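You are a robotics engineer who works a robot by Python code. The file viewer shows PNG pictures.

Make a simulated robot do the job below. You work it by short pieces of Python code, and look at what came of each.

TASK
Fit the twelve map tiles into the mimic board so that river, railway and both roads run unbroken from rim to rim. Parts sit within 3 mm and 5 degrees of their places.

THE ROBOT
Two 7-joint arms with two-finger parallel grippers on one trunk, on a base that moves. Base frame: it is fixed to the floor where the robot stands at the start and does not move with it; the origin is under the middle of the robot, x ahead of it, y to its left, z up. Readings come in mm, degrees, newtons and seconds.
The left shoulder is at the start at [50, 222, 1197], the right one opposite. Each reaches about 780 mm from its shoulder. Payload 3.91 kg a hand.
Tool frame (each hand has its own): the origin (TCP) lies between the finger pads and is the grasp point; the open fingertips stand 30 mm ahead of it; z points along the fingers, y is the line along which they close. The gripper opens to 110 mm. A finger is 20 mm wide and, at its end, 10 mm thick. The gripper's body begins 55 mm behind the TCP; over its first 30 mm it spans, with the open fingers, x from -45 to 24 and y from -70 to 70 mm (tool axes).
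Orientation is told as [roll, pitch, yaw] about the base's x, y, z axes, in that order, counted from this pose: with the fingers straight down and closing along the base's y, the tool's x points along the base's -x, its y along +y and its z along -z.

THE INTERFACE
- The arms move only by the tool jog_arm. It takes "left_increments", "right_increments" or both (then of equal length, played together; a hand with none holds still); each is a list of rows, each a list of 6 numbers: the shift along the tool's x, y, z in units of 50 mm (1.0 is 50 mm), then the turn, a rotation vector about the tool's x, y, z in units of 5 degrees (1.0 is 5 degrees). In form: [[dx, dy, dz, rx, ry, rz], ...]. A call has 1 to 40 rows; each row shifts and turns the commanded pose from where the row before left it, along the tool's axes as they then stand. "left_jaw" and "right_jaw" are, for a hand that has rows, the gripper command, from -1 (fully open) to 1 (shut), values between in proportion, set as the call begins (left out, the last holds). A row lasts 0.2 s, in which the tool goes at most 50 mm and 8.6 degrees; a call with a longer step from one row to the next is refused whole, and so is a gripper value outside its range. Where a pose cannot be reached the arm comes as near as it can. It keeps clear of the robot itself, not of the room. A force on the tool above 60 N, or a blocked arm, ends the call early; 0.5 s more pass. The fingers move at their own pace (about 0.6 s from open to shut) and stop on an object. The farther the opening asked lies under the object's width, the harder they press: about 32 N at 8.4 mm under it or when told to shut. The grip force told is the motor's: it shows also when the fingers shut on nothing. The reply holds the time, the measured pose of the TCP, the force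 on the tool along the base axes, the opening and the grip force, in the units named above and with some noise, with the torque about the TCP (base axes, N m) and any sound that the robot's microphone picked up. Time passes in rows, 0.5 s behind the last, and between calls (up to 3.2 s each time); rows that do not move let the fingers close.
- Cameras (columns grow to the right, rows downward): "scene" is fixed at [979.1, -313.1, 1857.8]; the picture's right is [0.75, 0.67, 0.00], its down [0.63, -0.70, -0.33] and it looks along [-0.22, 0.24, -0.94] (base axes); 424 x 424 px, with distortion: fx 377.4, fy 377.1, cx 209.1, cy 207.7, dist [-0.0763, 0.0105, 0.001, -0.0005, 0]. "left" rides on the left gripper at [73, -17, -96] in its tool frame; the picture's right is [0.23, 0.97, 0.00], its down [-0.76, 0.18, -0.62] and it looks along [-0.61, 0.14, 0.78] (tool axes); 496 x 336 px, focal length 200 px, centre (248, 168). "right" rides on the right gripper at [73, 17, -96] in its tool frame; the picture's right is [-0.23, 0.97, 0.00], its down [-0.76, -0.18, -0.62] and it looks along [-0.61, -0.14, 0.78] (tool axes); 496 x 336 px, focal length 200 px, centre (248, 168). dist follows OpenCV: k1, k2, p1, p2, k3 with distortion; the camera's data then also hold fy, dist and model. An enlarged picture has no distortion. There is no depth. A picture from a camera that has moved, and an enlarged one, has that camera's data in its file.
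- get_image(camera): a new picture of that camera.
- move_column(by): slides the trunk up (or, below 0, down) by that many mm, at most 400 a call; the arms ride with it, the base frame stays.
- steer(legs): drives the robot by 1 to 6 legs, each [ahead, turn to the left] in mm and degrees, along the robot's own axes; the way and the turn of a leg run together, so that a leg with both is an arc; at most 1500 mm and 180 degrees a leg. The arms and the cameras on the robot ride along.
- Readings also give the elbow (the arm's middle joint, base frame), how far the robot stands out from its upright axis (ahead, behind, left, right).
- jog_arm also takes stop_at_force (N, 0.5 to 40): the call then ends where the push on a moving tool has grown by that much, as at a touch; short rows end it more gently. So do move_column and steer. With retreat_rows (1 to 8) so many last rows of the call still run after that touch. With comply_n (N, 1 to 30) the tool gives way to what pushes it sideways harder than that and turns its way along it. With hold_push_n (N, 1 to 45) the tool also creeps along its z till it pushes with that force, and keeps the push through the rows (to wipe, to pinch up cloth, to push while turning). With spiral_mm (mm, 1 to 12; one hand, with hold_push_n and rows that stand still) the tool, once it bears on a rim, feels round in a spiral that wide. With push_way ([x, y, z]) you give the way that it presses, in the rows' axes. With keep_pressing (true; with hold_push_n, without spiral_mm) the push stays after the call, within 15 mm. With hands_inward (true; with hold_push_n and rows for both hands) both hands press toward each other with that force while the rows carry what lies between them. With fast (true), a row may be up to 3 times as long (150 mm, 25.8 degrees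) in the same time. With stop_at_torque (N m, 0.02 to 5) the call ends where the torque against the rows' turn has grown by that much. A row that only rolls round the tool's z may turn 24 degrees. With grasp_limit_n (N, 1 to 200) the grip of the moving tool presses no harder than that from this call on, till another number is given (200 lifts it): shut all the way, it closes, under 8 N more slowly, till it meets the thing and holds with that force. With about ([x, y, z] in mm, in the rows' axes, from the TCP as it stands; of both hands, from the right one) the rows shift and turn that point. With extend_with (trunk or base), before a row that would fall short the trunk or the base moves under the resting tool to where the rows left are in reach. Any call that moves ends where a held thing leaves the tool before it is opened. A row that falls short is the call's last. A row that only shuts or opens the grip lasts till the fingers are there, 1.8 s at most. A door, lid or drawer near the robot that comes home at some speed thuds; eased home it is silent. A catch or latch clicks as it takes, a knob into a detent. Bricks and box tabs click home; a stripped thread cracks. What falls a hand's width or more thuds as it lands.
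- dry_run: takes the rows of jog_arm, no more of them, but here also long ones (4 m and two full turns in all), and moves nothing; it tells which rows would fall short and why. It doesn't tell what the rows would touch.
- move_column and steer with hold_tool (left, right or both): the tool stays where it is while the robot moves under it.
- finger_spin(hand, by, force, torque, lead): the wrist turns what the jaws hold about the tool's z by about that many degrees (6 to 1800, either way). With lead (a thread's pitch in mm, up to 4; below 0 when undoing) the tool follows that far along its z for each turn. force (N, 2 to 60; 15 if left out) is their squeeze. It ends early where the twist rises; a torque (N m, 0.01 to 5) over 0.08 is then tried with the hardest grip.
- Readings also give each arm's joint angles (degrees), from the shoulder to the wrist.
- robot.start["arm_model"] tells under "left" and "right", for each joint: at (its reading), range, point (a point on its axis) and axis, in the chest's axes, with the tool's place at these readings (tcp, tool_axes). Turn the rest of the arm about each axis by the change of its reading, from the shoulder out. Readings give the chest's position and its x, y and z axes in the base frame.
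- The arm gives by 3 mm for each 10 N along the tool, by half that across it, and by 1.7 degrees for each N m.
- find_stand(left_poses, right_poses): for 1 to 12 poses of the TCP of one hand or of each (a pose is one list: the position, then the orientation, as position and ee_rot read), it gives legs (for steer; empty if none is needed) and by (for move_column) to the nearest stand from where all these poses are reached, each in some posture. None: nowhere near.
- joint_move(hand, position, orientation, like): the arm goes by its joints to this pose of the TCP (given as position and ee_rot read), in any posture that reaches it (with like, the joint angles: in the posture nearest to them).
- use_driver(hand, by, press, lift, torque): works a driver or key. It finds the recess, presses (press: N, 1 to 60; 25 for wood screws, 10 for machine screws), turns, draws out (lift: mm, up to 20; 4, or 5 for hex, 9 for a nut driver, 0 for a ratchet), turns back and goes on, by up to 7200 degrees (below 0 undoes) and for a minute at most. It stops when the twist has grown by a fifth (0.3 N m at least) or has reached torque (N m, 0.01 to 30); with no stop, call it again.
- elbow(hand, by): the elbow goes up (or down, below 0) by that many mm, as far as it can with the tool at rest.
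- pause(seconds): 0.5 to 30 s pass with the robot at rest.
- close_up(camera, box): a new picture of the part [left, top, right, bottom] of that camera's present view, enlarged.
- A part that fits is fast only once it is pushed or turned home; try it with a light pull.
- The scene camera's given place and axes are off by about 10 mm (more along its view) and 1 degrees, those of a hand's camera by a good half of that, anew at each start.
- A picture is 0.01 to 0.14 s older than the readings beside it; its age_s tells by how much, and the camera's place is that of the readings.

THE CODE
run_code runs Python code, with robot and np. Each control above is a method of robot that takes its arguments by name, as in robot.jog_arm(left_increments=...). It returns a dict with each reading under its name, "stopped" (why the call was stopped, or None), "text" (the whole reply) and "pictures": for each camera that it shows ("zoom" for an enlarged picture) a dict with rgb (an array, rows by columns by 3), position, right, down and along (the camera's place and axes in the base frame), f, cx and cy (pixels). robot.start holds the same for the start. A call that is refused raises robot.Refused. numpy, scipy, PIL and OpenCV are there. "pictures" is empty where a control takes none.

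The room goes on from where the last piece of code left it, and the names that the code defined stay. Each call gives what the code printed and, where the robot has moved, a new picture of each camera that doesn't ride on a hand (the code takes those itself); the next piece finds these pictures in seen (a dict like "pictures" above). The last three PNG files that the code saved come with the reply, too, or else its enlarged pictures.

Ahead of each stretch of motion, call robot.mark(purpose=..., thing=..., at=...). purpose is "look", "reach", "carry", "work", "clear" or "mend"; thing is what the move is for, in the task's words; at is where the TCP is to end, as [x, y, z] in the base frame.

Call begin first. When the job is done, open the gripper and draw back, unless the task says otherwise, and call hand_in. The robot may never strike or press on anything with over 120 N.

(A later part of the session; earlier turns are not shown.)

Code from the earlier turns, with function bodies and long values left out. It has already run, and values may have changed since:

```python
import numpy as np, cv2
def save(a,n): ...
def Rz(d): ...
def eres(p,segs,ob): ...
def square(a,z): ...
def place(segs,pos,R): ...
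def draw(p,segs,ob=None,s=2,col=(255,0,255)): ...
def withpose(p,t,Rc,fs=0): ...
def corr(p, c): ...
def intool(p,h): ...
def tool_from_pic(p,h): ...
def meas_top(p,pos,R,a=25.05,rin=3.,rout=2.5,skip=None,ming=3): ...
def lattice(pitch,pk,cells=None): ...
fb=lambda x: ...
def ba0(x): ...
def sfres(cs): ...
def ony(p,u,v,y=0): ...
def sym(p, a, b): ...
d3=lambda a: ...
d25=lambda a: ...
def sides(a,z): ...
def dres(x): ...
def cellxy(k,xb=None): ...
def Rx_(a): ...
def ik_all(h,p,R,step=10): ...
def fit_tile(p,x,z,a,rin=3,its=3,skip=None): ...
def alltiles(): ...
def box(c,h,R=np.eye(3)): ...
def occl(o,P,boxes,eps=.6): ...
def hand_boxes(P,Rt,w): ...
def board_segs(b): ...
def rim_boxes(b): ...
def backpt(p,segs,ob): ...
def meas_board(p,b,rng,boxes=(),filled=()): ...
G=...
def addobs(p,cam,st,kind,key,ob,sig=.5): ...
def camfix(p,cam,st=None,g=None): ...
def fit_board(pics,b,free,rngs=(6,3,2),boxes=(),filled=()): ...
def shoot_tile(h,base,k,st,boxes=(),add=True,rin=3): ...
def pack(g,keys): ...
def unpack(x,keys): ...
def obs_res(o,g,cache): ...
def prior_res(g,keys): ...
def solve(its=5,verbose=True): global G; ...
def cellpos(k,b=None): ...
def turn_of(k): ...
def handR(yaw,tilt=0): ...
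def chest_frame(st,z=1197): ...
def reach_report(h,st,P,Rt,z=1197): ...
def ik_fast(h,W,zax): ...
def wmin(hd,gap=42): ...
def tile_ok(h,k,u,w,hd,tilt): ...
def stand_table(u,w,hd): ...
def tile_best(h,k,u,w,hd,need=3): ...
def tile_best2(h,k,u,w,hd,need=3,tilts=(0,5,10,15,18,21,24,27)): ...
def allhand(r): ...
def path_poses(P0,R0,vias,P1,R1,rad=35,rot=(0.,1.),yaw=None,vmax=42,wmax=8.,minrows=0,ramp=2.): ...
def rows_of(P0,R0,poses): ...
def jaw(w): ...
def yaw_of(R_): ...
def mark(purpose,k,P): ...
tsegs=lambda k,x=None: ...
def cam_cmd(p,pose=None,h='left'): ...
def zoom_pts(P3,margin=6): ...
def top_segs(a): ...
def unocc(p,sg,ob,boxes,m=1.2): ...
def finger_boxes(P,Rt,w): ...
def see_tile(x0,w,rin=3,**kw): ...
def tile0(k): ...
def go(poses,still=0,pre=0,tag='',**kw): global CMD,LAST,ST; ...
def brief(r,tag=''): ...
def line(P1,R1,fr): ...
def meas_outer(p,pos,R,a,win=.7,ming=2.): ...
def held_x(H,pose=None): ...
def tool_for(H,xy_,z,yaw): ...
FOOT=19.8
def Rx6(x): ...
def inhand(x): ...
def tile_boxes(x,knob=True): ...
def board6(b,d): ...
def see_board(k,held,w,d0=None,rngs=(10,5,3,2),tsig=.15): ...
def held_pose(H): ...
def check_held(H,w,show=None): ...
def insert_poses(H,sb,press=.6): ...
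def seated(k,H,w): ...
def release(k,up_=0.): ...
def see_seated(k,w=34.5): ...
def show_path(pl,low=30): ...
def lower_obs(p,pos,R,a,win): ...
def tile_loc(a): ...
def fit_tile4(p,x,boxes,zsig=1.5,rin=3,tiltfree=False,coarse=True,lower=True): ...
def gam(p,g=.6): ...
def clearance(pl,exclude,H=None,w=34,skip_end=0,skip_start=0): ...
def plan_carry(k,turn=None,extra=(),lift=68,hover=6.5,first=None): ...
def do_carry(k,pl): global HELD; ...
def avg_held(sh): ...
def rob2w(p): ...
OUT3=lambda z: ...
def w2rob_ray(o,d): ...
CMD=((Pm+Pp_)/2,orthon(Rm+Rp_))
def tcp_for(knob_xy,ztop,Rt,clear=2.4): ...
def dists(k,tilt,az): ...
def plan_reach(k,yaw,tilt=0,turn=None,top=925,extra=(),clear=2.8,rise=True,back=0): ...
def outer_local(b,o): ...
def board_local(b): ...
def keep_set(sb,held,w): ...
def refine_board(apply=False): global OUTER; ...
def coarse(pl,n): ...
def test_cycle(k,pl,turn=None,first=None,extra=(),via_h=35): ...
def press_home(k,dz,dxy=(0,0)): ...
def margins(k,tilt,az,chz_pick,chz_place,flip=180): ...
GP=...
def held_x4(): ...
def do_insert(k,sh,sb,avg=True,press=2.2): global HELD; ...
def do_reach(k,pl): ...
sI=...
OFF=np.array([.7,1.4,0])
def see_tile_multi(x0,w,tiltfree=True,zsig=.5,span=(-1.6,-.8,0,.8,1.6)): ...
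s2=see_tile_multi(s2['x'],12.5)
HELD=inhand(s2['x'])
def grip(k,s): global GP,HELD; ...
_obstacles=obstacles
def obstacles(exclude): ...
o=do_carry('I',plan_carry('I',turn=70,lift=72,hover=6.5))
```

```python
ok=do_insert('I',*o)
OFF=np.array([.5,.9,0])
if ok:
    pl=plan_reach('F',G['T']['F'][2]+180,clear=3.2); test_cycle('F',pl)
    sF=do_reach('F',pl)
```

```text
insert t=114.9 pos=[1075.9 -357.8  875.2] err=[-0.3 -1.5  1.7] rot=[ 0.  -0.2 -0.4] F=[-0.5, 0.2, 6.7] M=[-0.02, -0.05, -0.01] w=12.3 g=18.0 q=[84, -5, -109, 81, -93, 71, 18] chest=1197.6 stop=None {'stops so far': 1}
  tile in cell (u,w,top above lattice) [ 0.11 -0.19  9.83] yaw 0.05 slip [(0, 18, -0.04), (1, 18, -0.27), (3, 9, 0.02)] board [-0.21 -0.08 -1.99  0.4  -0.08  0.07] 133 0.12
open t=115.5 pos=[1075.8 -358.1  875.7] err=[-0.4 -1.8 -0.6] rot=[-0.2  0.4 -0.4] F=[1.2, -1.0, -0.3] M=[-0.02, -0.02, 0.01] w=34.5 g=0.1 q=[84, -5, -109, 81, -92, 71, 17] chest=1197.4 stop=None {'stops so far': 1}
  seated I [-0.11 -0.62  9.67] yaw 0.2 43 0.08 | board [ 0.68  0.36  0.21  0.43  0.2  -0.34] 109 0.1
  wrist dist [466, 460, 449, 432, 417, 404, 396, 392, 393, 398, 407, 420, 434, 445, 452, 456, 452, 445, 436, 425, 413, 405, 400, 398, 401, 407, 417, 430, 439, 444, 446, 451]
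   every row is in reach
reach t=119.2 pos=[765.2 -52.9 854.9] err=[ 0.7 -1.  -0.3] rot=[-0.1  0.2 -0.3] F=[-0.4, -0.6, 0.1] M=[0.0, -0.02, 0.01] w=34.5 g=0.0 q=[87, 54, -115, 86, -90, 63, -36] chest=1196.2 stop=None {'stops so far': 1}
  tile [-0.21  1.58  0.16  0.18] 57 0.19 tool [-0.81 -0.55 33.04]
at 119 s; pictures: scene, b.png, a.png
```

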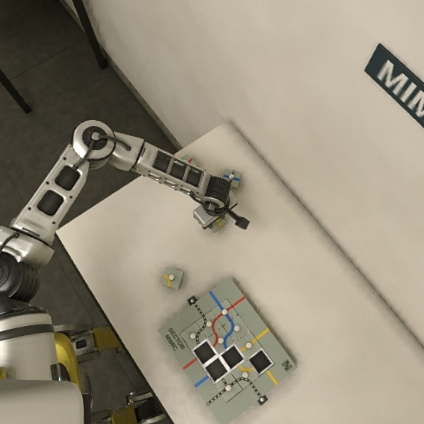

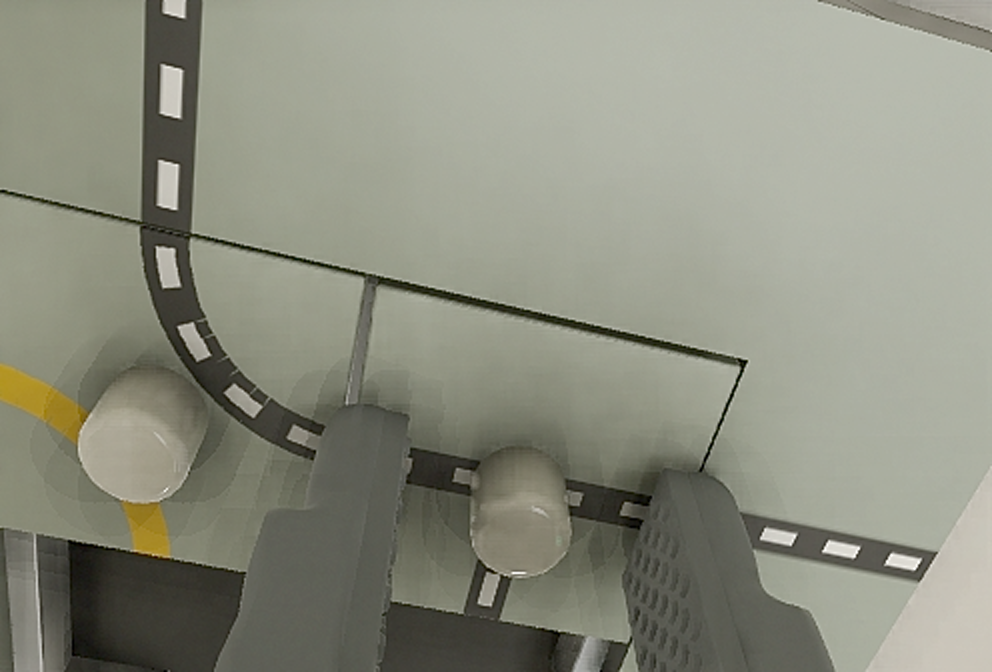

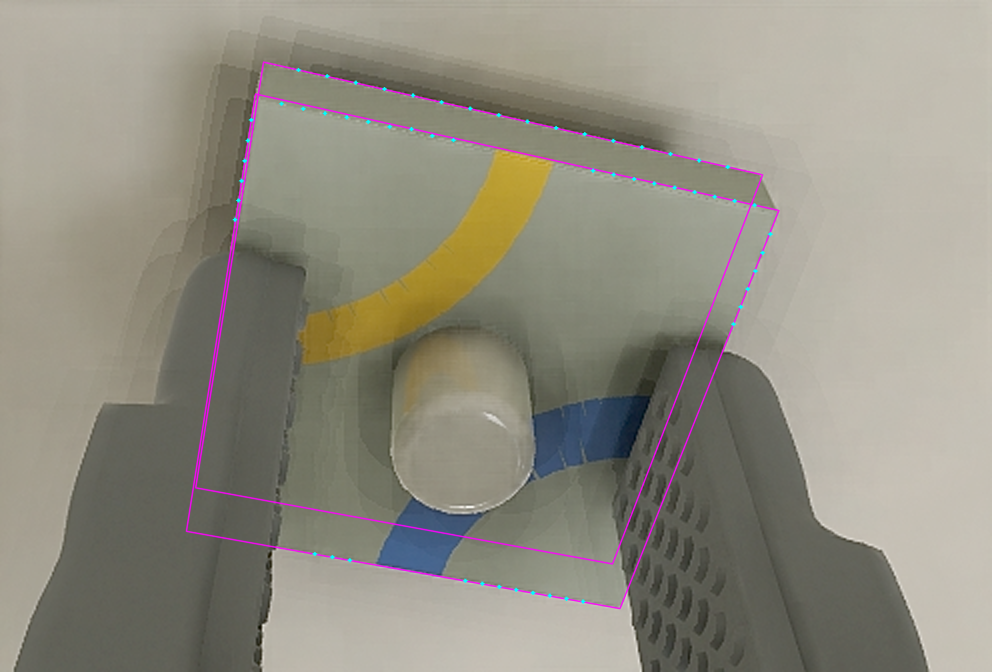

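```python
OFF=np.array([.3,.7,0])
s2=grip('F',sF)
if s2['ok']: o=do_carry('F',plan_carry('F',lift=72,hover=6.5))
```

```text
before grip [-0.82 -0.55 33.06] tip clearance 3.06 57 0.17
grip t=120.4 pos=[765.3 -52.8 854.9] err=[ 0.8 -0.9 -0.3] rot=[-0.1  0.2 -0.3] F=[0.3, 0.5, 0.0] M=[-0.03, -0.01, -0.01] w=12.2 g=17.1 q=[87, 54, -115, 86, -90, 63, -36] chest=1196.2 stop=None {'left_mean force': [0.05, 0.11, 0.06], 'right_mean force': [0.14, 0.22, 0.0], 'stops so far': 1}
  held [763.62 -51.71 822.2   -9.46   0.07  -0.74] 62 0.1 tool [-0.93 -0.05 32.97]
  clear [80, 81, 90, 108, 79, 49, 32, 32, 17, 17, 17, 17, 16, 8, 5]
carry t=123.8 pos=[1039.  -297.4  891.3] err=[ 0.1 -1.  -1. ] rot=[-0.1  0.  -0.2] F=[0.0, 0.2, 0.0] M=[0.0, 0.02, -0.01] w=12.2 g=17.4 q=[87, 6, -109, 87, -92, 71, 11] chest=1199.6 stop=None {'stops so far': 1}
  held now - before [ 0.11  0.02  0.17 -0.13] tilt [0.   0.15] 62 0.06
  board [ 0.28  0.02 -0.05  0.31  0.04 -0.03] 163 0.14 cell - tile [  0.    -0.54 -26.34] yaw 0.31
at 124 s; pictures: scene, c.png, a.png
```

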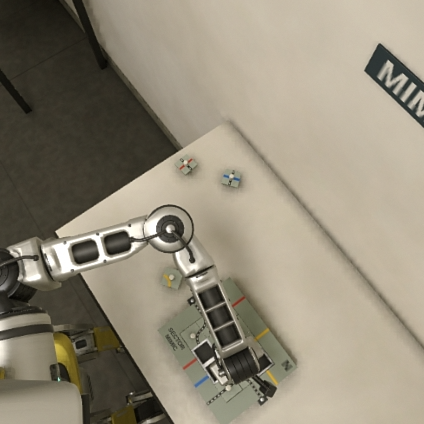

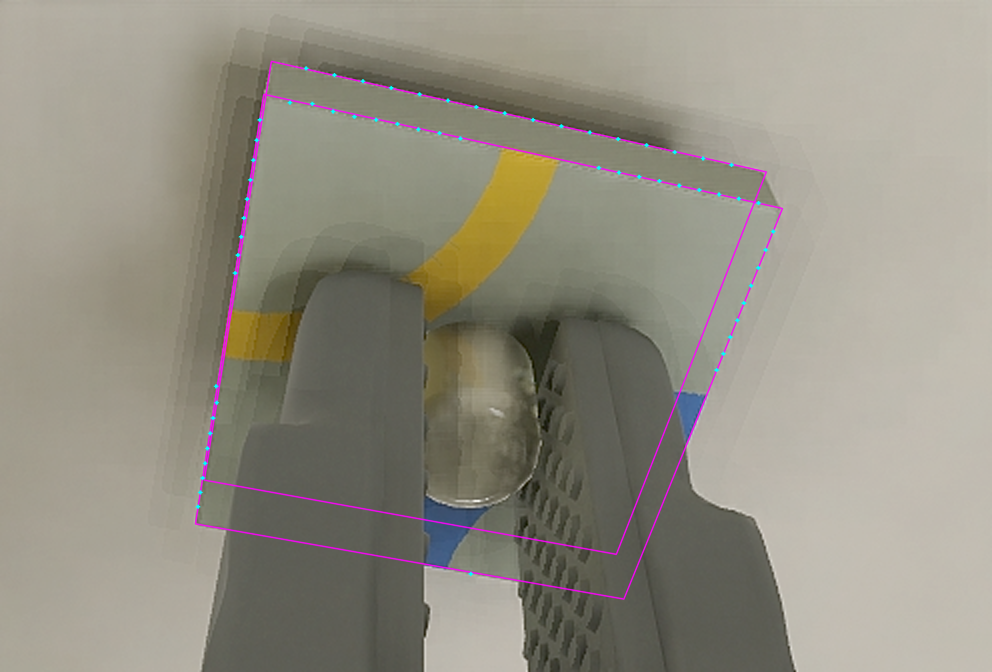

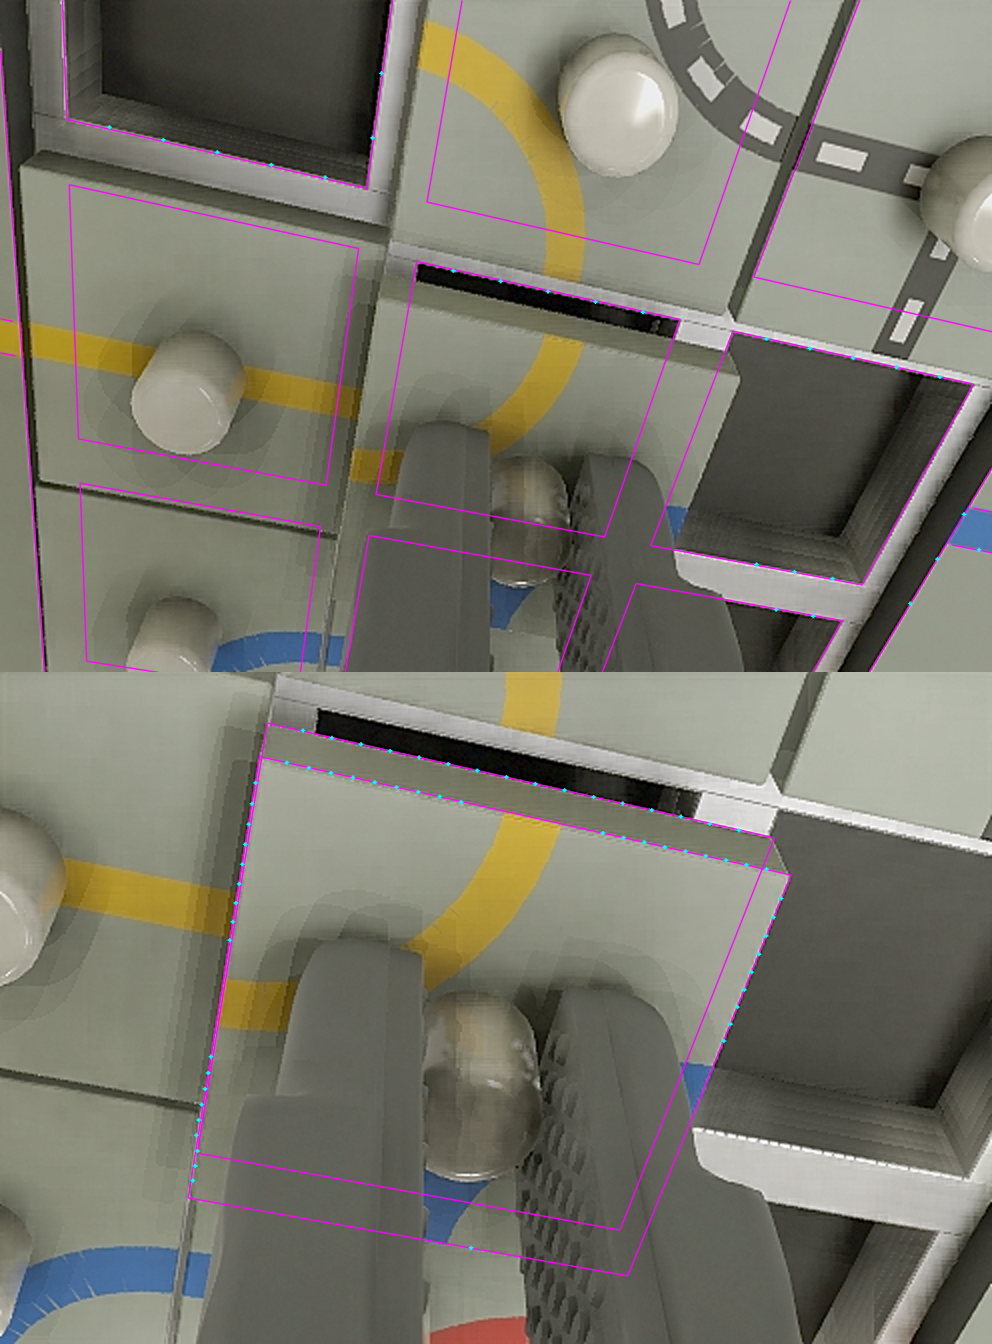

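```python
ok=do_insert('F',*o)
if ok:
    pl=plan_reach('A',G['T']['A'][2]+180,clear=3.2); test_cycle('A',pl)
    sA=do_reach('A',pl)
```

```text
insert t=125.7 pos=[1038.5 -298.1  874.3] err=[-0.3 -1.1  1.4] rot=[ 0.1 -0.2 -0.1] F=[1.2, 2.1, 5.8] M=[0.03, -0.02, -0.04] w=12.2 g=17.5 q=[85, 6, -110, 86, -93, 70, 11] chest=1199.8 stop=None {'stops so far': 1}
  tile in cell (u,w,top above lattice) [ 0.15 -0.32  9.8 ] yaw 0.03 slip [(0, 18, -0.08), (1, 18, -0.3), (3, 9, 0.02)] board [ 0.2   0.39 -2.74  0.29 -0.13  0.14] 134 0.13
open t=126.4 pos=[1037.6 -298.1  875.3] err=[-1.2 -1.1 -0.4] rot=[-0.3  0.2 -0.1] F=[-0.2, 0.0, -0.6] M=[0.0, 0.02, -0.01] w=34.2 g=0.0 q=[85, 6, -110, 86, -93, 70, 11] chest=1199.6 stop=None {'stops so far': 1}
  seated F [-0.33 -0.67  9.15] yaw 0.26 43 0.08 | board [ 1.22  0.26 -0.13  0.29  0.23 -0.23] 117 0.13
  wrist dist [450, 444, 433, 416, 400, 388, 380, 376, 377, 383, 392, 406, 424, 445, 468, 489, 502, 509, 512, 509, 503, 491, 470, 444, 419, 396, 375, 359, 346, 337, 332, 333, 338, 348, 361, 371, 376, 379, 384]
   every row is in reach
reach t=130.6 pos=[579.3  24.  854.9] err=[-1.8  1.5 -0.3] rot=[ 0.   0.2 -0.2] F=[0.4, -0.1, -0.2] M=[0.01, -0.01, 0.03] w=34.2 g=0.0 q=[85, 67, -116, 65, -78, 62, -68] chest=1197.2 stop=None {'stops so far': 1}
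  tile [ 1.26 -0.4   0.36  0.25] 59 0.17 tool [ 1.05  1.02 32.84]
at 131 s; pictures: scene, b.png, a.png
```

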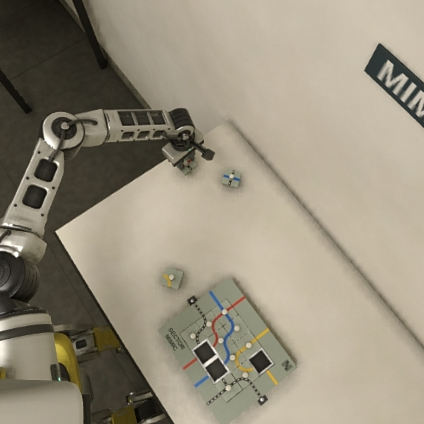

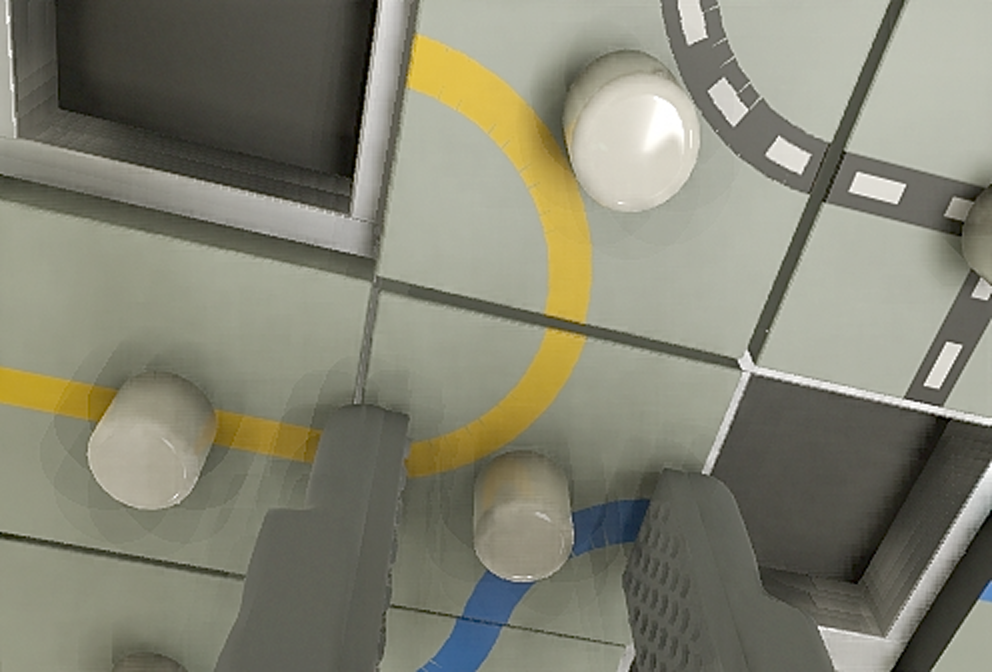

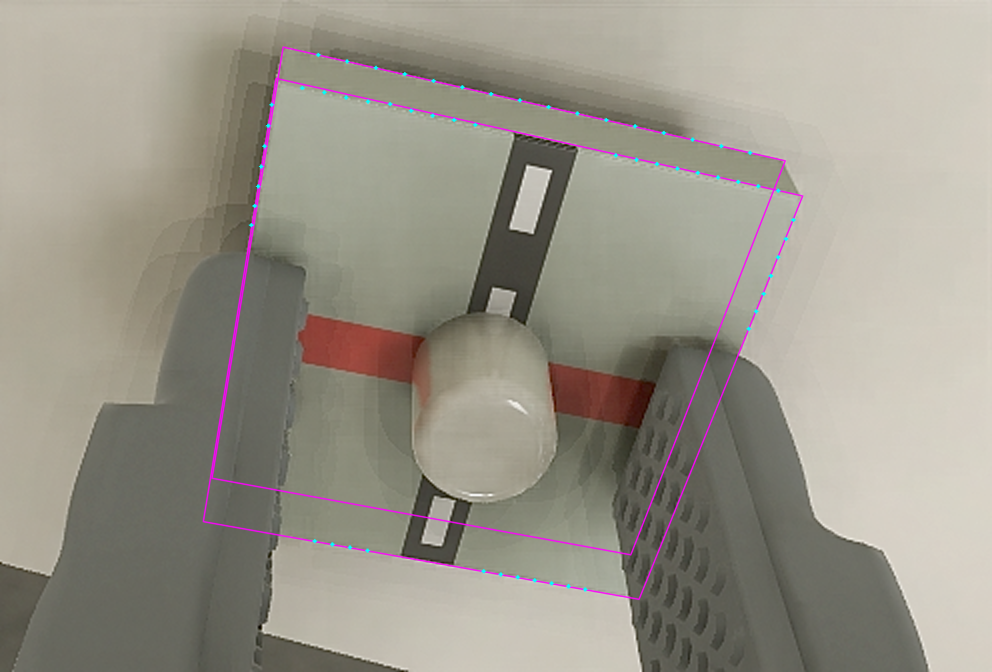

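```python
OFF=np.array([.4,.4,0])
s2=grip('A',sA)
if s2['ok']: o=do_carry('A',plan_carry('A',lift=70,hover=6.5))
```

```text
before grip [ 1.05  1.01 32.85] tip clearance 2.85 59 0.19
grip t=131.9 pos=[580.5  22.5 855. ] err=[-0.5  1.  -0.2] rot=[ 0.   0.2 -0.2] F=[0.1, -0.1, 0.7] M=[0.0, 0.01, 0.03] w=12.2 g=17.4 q=[85, 67, -116, 66, -79, 62, -68] chest=1197.2 stop=None {'left_mean force': [-0.14, -0.03, 0.04], 'right_mean force': [-0.07, -0.02, 0.1], 'stops so far': 1}
  held [581.3   21.49 822.34  -4.68  -0.05  -0.82] 62 0.11 tool [ 0.26 -0.01 32.82]
  clear [85, 86, 91, 91, 86, 87, 102, 115, 84, 62, 53, 37, 31, 20, 17, 17, 16, 8, 5]
carry t=136.1 pos=[ 978.2 -336.   891. ] err=[-0.3 -1.2 -1.1] rot=[ 0.2  0.1 -0.3] F=[0.3, 0.5, -0.1] M=[0.0, 0.02, 0.02] w=12.2 g=17.6 q=[88, 13, -111, 106, -98, 71, 24] chest=1199.1 stop=None {'stops so far': 1}
  held now - before [0.85 0.58 1.83 0.87] tilt [-2.39  1.09] 61 0.16
  board [1.13 0.62 0.44 0.3  0.08 0.  ] 112 0.12 cell - tile [  0.96   0.04 -25.92] yaw 0.3
at 136 s; pictures: scene, c.png, a.png
```

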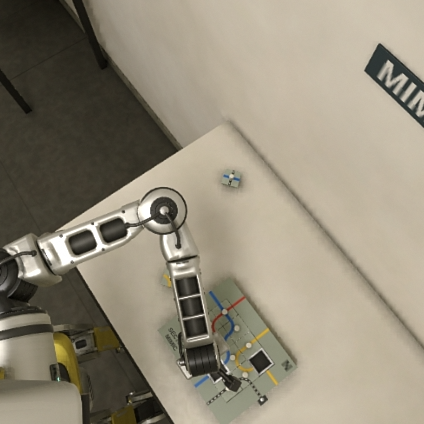

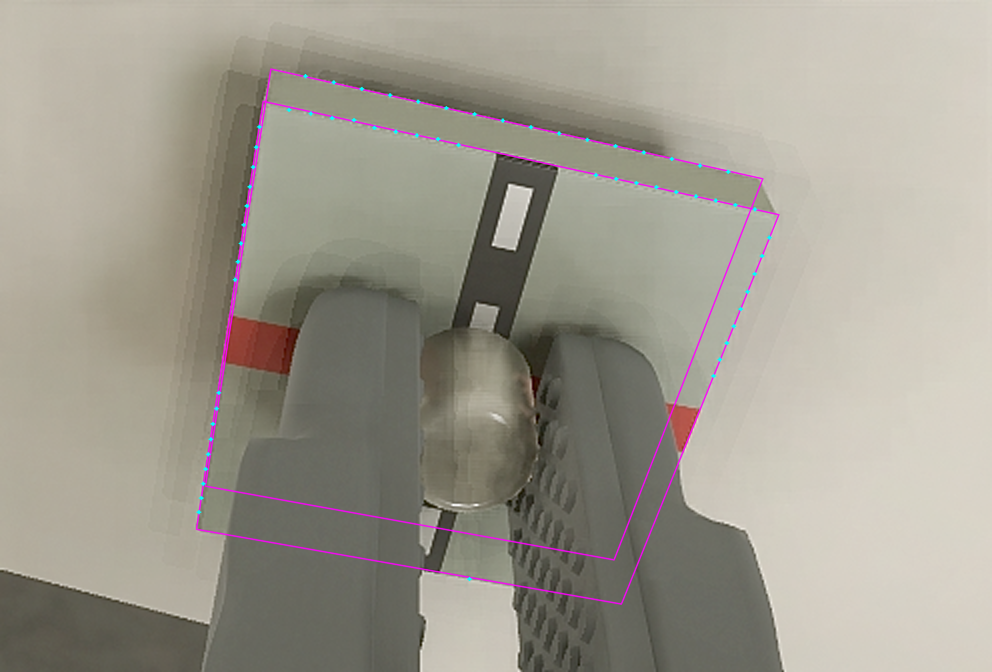

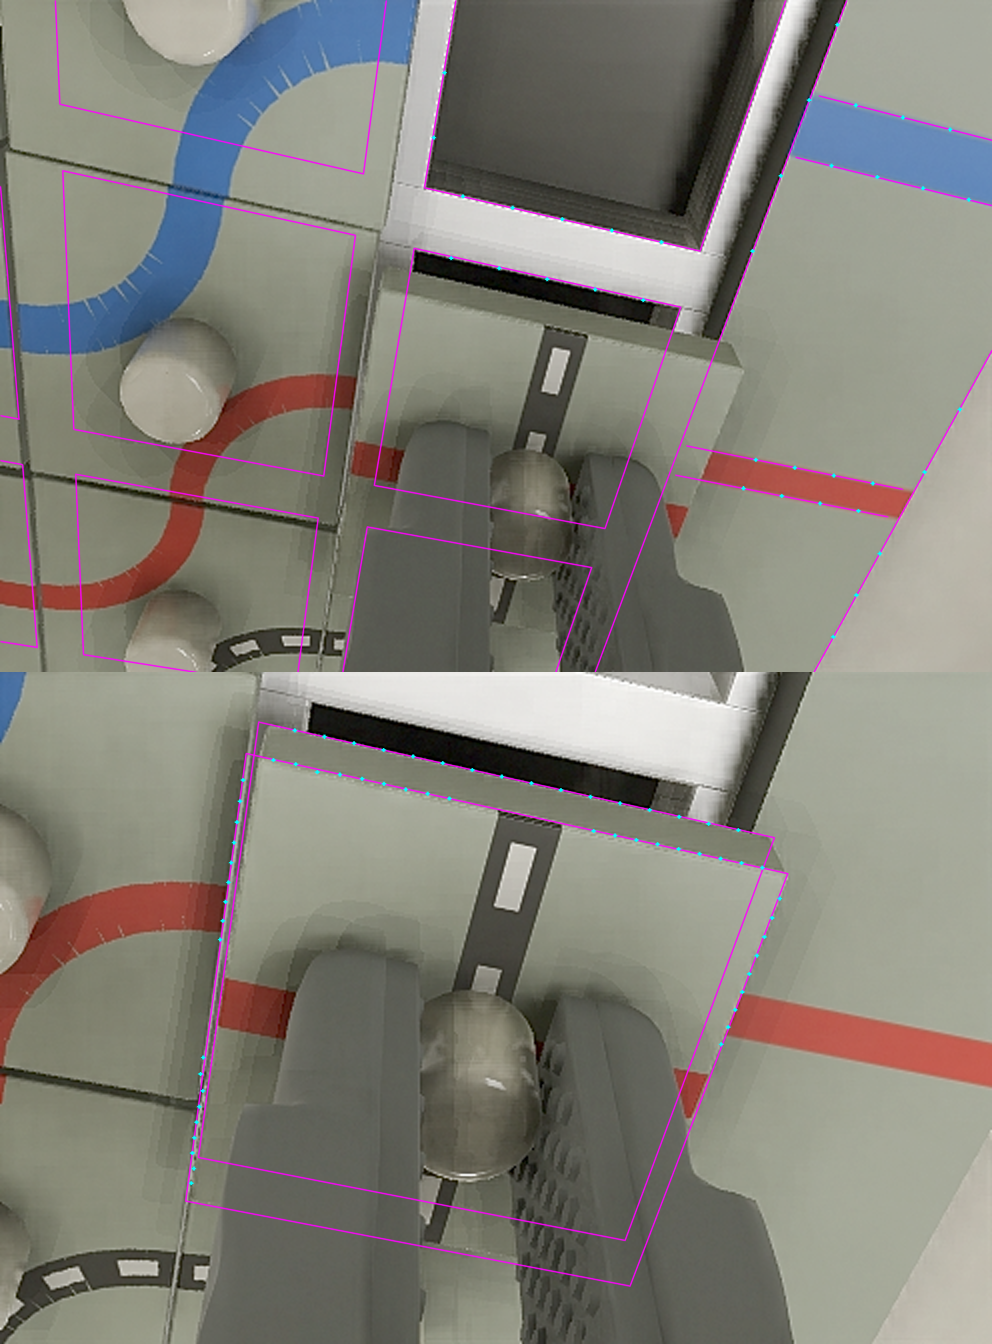

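```python
sl,p_,full,ob_=check_held(HELD,12.2); print(sl)
if sum(abs(v[2])<.3 for v in sl)>=2:
    ok=do_insert('A',*o,avg=False)
    if ok:
        pl=plan_reach('B',G['T']['B'][2]+270,clear=3.2); test_cycle('B',pl,turn=53)
        sB=do_reach('B',pl)
```

```text
[(0, 18, 0.09), (1, 18, 0.45), (3, 9, 0.01)]
insert t=138.1 pos=[ 978.8 -335.7  875. ] err=[-0.6 -0.9  1.7] rot=[ 0.1 -0.1 -0.1] F=[-0.9, 0.2, 4.8] M=[0.0, -0.01, 0.02] w=12.2 g=17.4 q=[86, 12, -112, 104, -100, 70, 24] chest=1199.3 stop=None {'stops so far': 1}
  tile in cell (u,w,top above lattice) [ 0.26 -0.19  9.72] yaw 0.14 slip [(0, 18, 0.03), (1, 18, -0.22), (3, 9, 0.52)] board [ 1.02  0.78 -2.32  0.16  0.01  0.06] 95 0.09
open t=138.5 pos=[ 978.5 -334.8  875.7] err=[-0.9 -0.  -0.2] rot=[ 0.  -0.  -0.1] F=[-0.1, 0.1, -0.5] M=[0.0, 0.01, 0.01] w=34.3 g=0.0 q=[86, 12, -112, 105, -100, 70, 24] chest=1199.0 stop=None {'stops so far': 1}
  seated A [ 0.38 -0.58  9.96] yaw 0.1 59 0.16 | board [ 0.92  1.   -0.26  0.18  0.03  0.1 ] 84 0.1
  wrist dist [384, 377, 372, 367, 367, 370, 378, 390, 405, 424, 445, 469, 495, 522, 545, 559, 565, 567, 565, 559, 547, 527, 503, 479, 457, 438, 422, 409, 399, 392, 390, 391, 396, 404, 412, 417, 419, 425]
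   every row is in reach
reach t=142.6 pos=[712.9  79.  855.4] err=[-0.3  0.6  0.2] rot=[-0.4  0.  -0.1] F=[0.0, 0.7, -0.5] M=[0.04, -0.01, -0.02] w=34.3 g=0.0 q=[77, 39, -104, 33, -77, 70, -40] chest=1199.3 stop=None {'stops so far': 1}
  tile [ 0.14  0.22 -0.21 -0.09] 53 0.24 tool [-0.31  0.05 33.41]
at 143 s; pictures: scene, b.png, a.png
```

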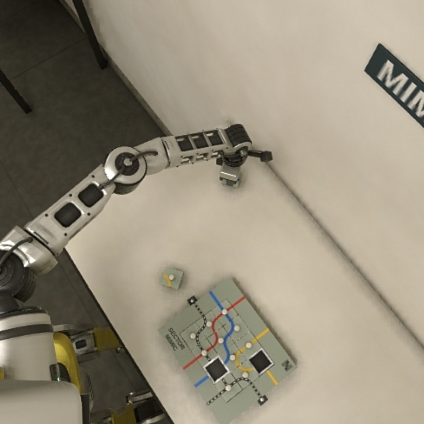

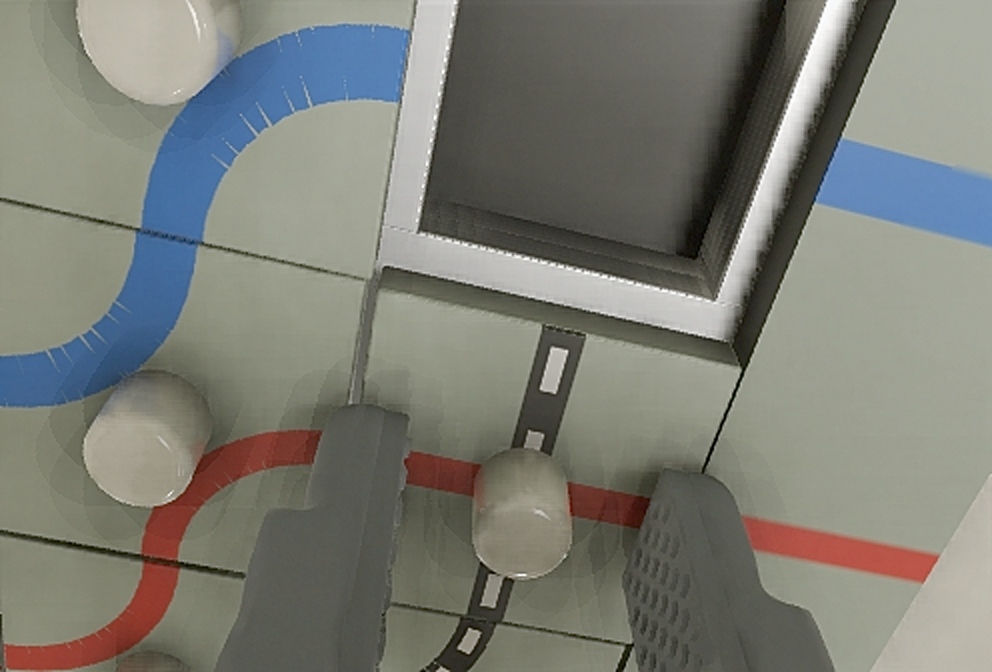

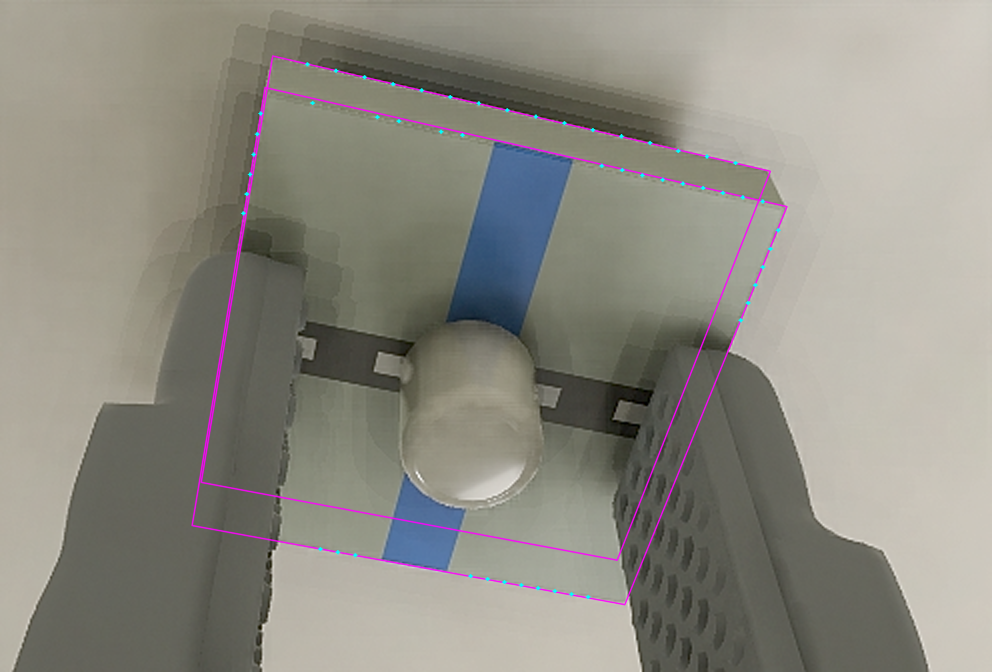

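```python
s2=grip('B',sB)
if s2['ok']:
    b=G['b']; Ph,R2=tool_for(HELD,cellpos('B')+OFF[:2],b[3]+FOOT+6.5,b[2])
    pl=path_poses(*CMD,[CMD[0]+[0,-4,72],Ph+[0,0,35]],Ph,R2,yaw=53,rot=(80,-30),rad=[35,20])
    o=do_carry('B',pl)
```

```text
before grip [-0.29  0.04 33.38] tip clearance 3.38 54 0.25
grip t=143.5 pos=[712.5  78.7 855.6] err=[-0.7  0.3  0.4] rot=[ 0.1  0.3 -0.1] F=[-0.2, 0.0, 0.2] M=[0.01, -0.02, 0.03] w=12.2 g=17.1 q=[77, 40, -104, 35, -77, 69, -39] chest=1199.3 stop=None {'left_mean force': [-0.13, -0.02, -0.07], 'right_mean force': [-0.49, 0.09, 0.02], 'stops so far': 1}
  held [712.96  78.36 821.83 -65.2   -0.18  -0.6 ] 58 0.08 tool [-0.25 -0.06 33.34]
  clear [227, 232, 240, 223, 191, 154, 118, 84, 51, 32, 31, 21, 17, 17, 17, 17, 17, 9, 5]
carry t=147.7 pos=[1027.  -345.5  891. ] err=[-0.5 -0.6 -1.7] rot=[-0.3 -0.2 -0.3] F=[-0.5, 0.1, -0.5] M=[0.0, -0.03, 0.0] w=12.2 g=18.4 q=[89, 4, -110, 95, -92, 70, 111] chest=1196.2 stop=None {'stops so far': 1}
  held now - before [-0.18  0.18  0.25  0.37] tilt [-0.05 -0.79] 62 0.14
  board [ 0.04 -0.26  0.99  0.37  0.34  0.09] 88 0.06 cell - tile [ -0.01  -0.57 -25.65] yaw 0.37
at 148 s; pictures: scene, c.png, a.png
```

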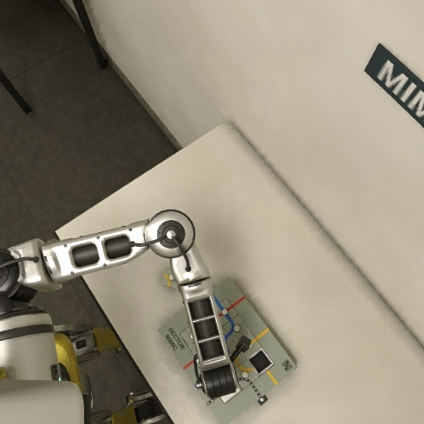

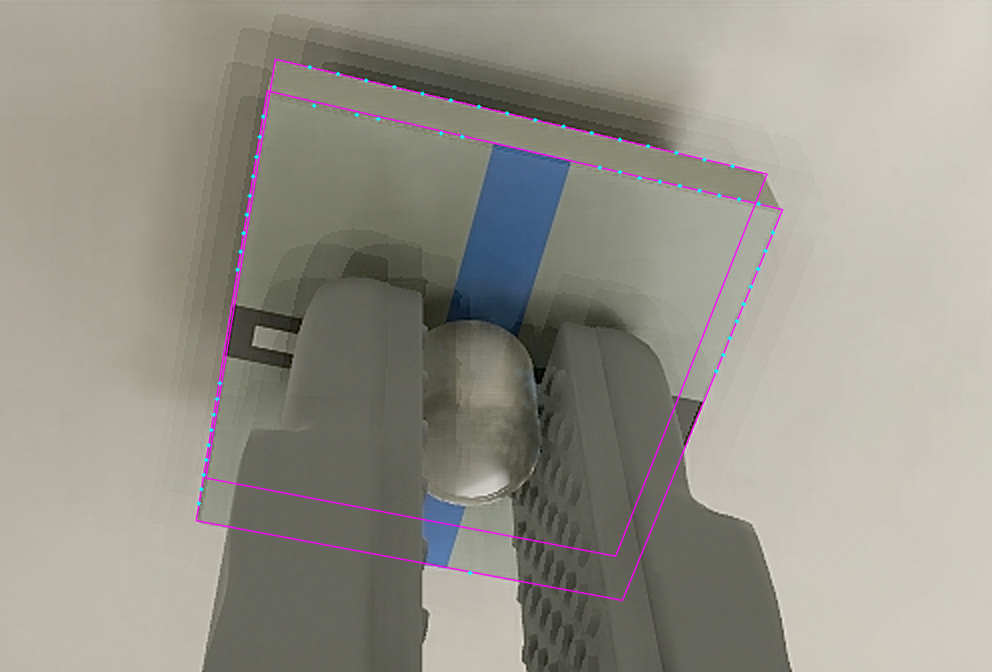

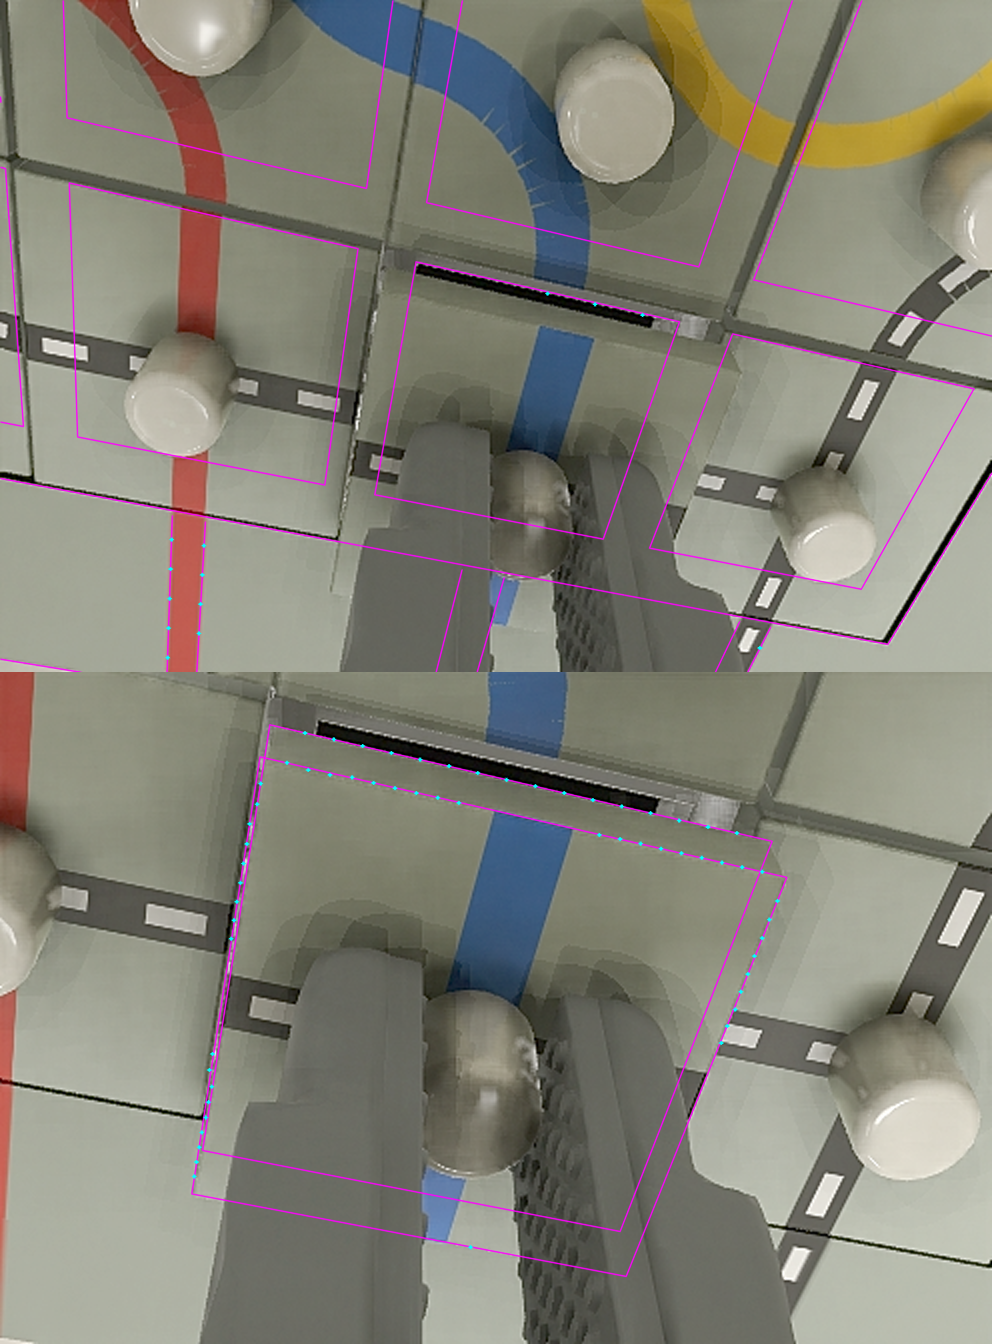

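```python
ok=do_insert('B',*o,avg=False)
if ok:
    pl=plan_reach('L',G['T']['L'][2]+270,clear=3.0); test_cycle('L',pl,turn=53)
    sL=do_reach('L',pl)
```

```text
insert t=149.7 pos=[1027.8 -346.8  875.3] err=[ 0.3 -1.3  1.2] rot=[ 0.2  0.1 -0.2] F=[0.5, 2.5, 4.7] M=[0.06, -0.1, 0.0] w=12.2 g=17.5 q=[87, 3, -112, 94, -94, 69, 112] chest=1196.3 stop=None {'stops so far': 1}
  tile in cell (u,w,top above lattice) [-0.51  0.11  9.81] yaw 0.09 slip [(0, 9, -0.04), (1, 18, -0.13), (2, 18, 0.31)] board [ 0.6  -0.45 -2.25  0.28 -0.14 -0.03] 50 0.09
open t=150.2 pos=[1027.  -347.6  875.4] err=[-0.5 -2.1 -1.4] rot=[ 0.1  0.1 -0.2] F=[0.5, -0.7, 0.5] M=[-0.03, 0.01, 0.0] w=33.9 g=0.1 q=[87, 3, -112, 94, -94, 69, 112] chest=1196.1 stop=None {'stops so far': 1}
  seated B [-0.66 -0.04  9.72] yaw 0.08 43 0.14 | board [ 0.21  0.98 -0.19  0.25 -0.16  0.05] 70 0.05
  wrist dist [423, 417, 405, 385, 362, 342, 324, 308, 294, 283, 278, 281, 292, 297, 292, 280, 278, 287, 305, 328, 351, 376, 402, 430, 459, 488, 506, 511, 513, 517]
   every row is in reach
reach t=153.4 pos=[ 784.2 -254.   855.8] err=[-0.6 -2.3  0.8] rot=[-0.2  0.  -0. ] F=[0.7, 0.3, 1.2] M=[0.04, 0.0, 0.02] w=33.9 g=0.1 q=[92, 54, -126, 127, -112, 62, 45] chest=1193.0 stop=None {'stops so far': 1}
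  tile [ 0.86  2.25  0.   -0.17] 52 0.09 tool [ 1.19 -1.48 33.  ]
at 153 s; pictures: scene, b.png, a.png
```

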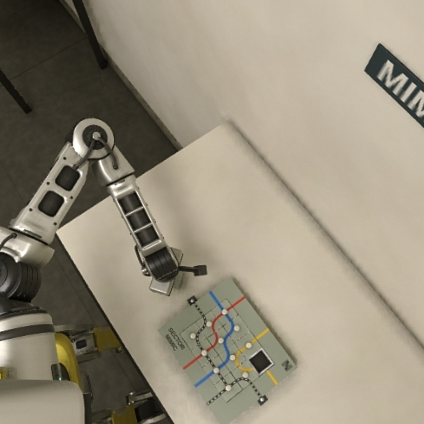

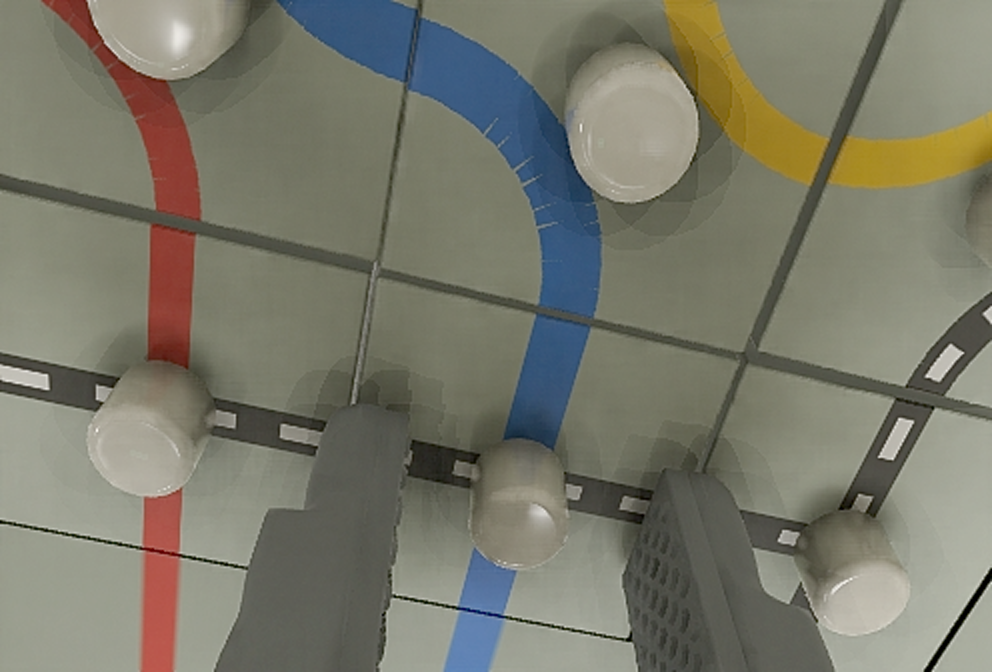

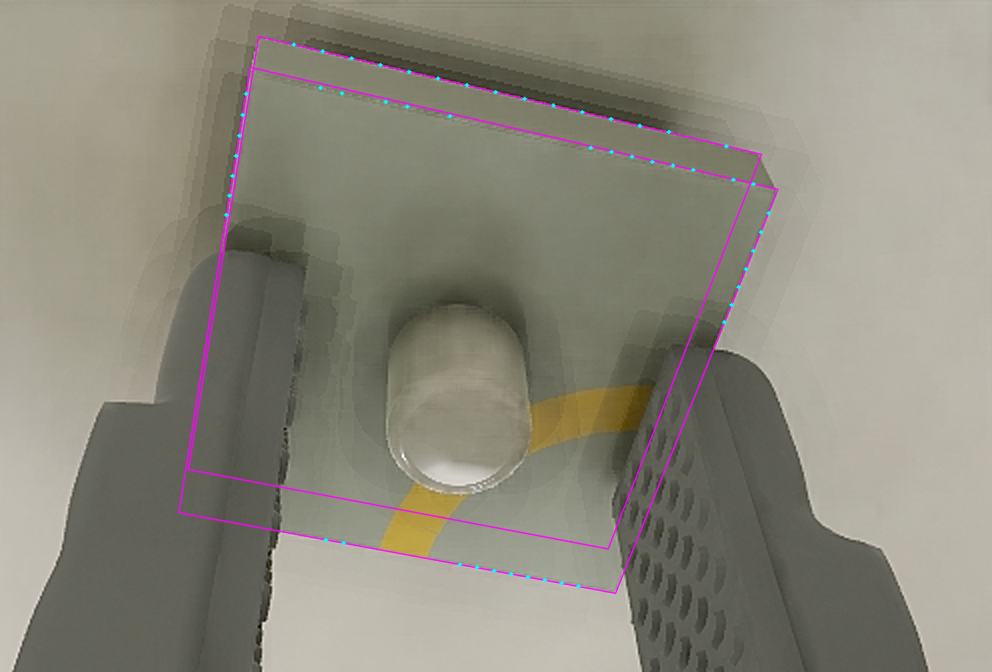

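```python
s2=grip('L',sL)
if s2['ok']: o=do_carry('L',plan_carry('L',turn=53,lift=72,hover=6.5))
```

```text
before grip [ 1.2  -1.48 32.99] tip clearance 2.99 50 0.1
grip t=154.7 pos=[ 783.7 -251.5  855.2] err=[-0.4 -1.2  0.2] rot=[-0.2  0.  -0.1] F=[-1.2, 0.6, -0.4] M=[0.0, 0.02, 0.05] w=12.3 g=17.1 q=[92, 54, -126, 127, -112, 62, 44] chest=1193.0 stop=None {'left_mean force': [0.04, 0.23, 0.06], 'right_mean force': [-0.05, 0.2, -0.02], 'stops so far': 1}
  held [ 787.25 -248.81  822.3   -64.95   -1.31    2.28] 56 0.08 tool [ 3.45 -0.06 32.67]
at 155 s; pictures: scene, c.png
```

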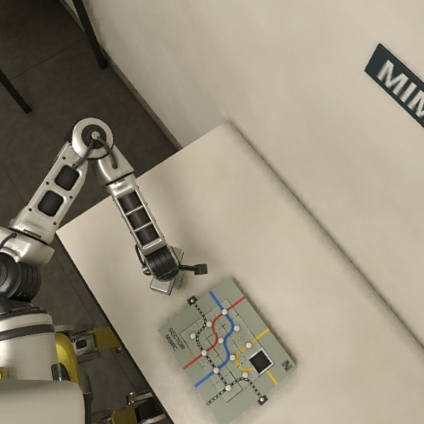

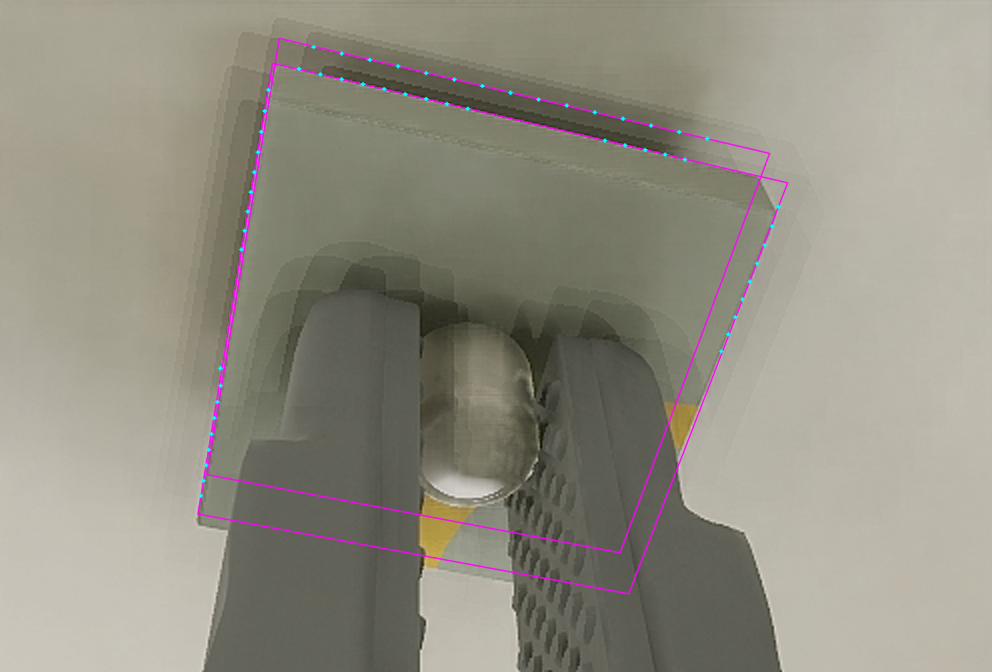

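```python
x0=sL['x'].copy(); x0[:3]-=CMD[1][:,1]*(CMD[1][:,1]@(x0[:3]-CMD[0]))
s2=see_tile_multi(x0,12.3,span=(0,)); HELD=inhand(s2['x']); print(s2['x'].round(2),s2['n'],round(s2['e'],2),round(s2['sc']),HELD[0].round(2))
save(draw(gam(s2['p']),s2['sg'],s2['ob']),'c.png')
if s2['n']>38 and s2['e']<.2 and abs(s2['x'][4:]).max()<1.3 and abs(HELD[0][0]-1.2)<1.2:
    o=do_carry('L',plan_carry('L',turn=53,lift=72,hover=6.5))
```

```text
[ 784.83 -249.92  821.74  -65.01    0.01   -0.34] 55 0.08 45 [ 0.8  -0.08 33.23]
  clear [35, 35, 43, 44, 32, 31, 19, 17, 17, 17, 17, 17, 16, 8, 5]
carry t=158.3 pos=[1097.7 -259.6  892.4] err=[ 0.6 -0.7 -0.2] rot=[ 0.2  0.2 -0.3] F=[0.6, 0.6, 1.0] M=[-0.03, 0.03, -0.03] w=12.3 g=17.2 q=[85, -3, -107, 64, -86, 73, 87] chest=1196.2 stop=None {'stops so far': 1}
  held now - before [-0.09  0.39  0.84 -0.72] tilt [0.62 1.94] 59 0.18
  board [ 0.4  -0.59 -0.21  0.38 -0.11 -0.16] 75 0.05 cell - tile [ -0.21  -0.44 -26.34] yaw 0.38
at 158 s; pictures: scene, c.png, a.png
```

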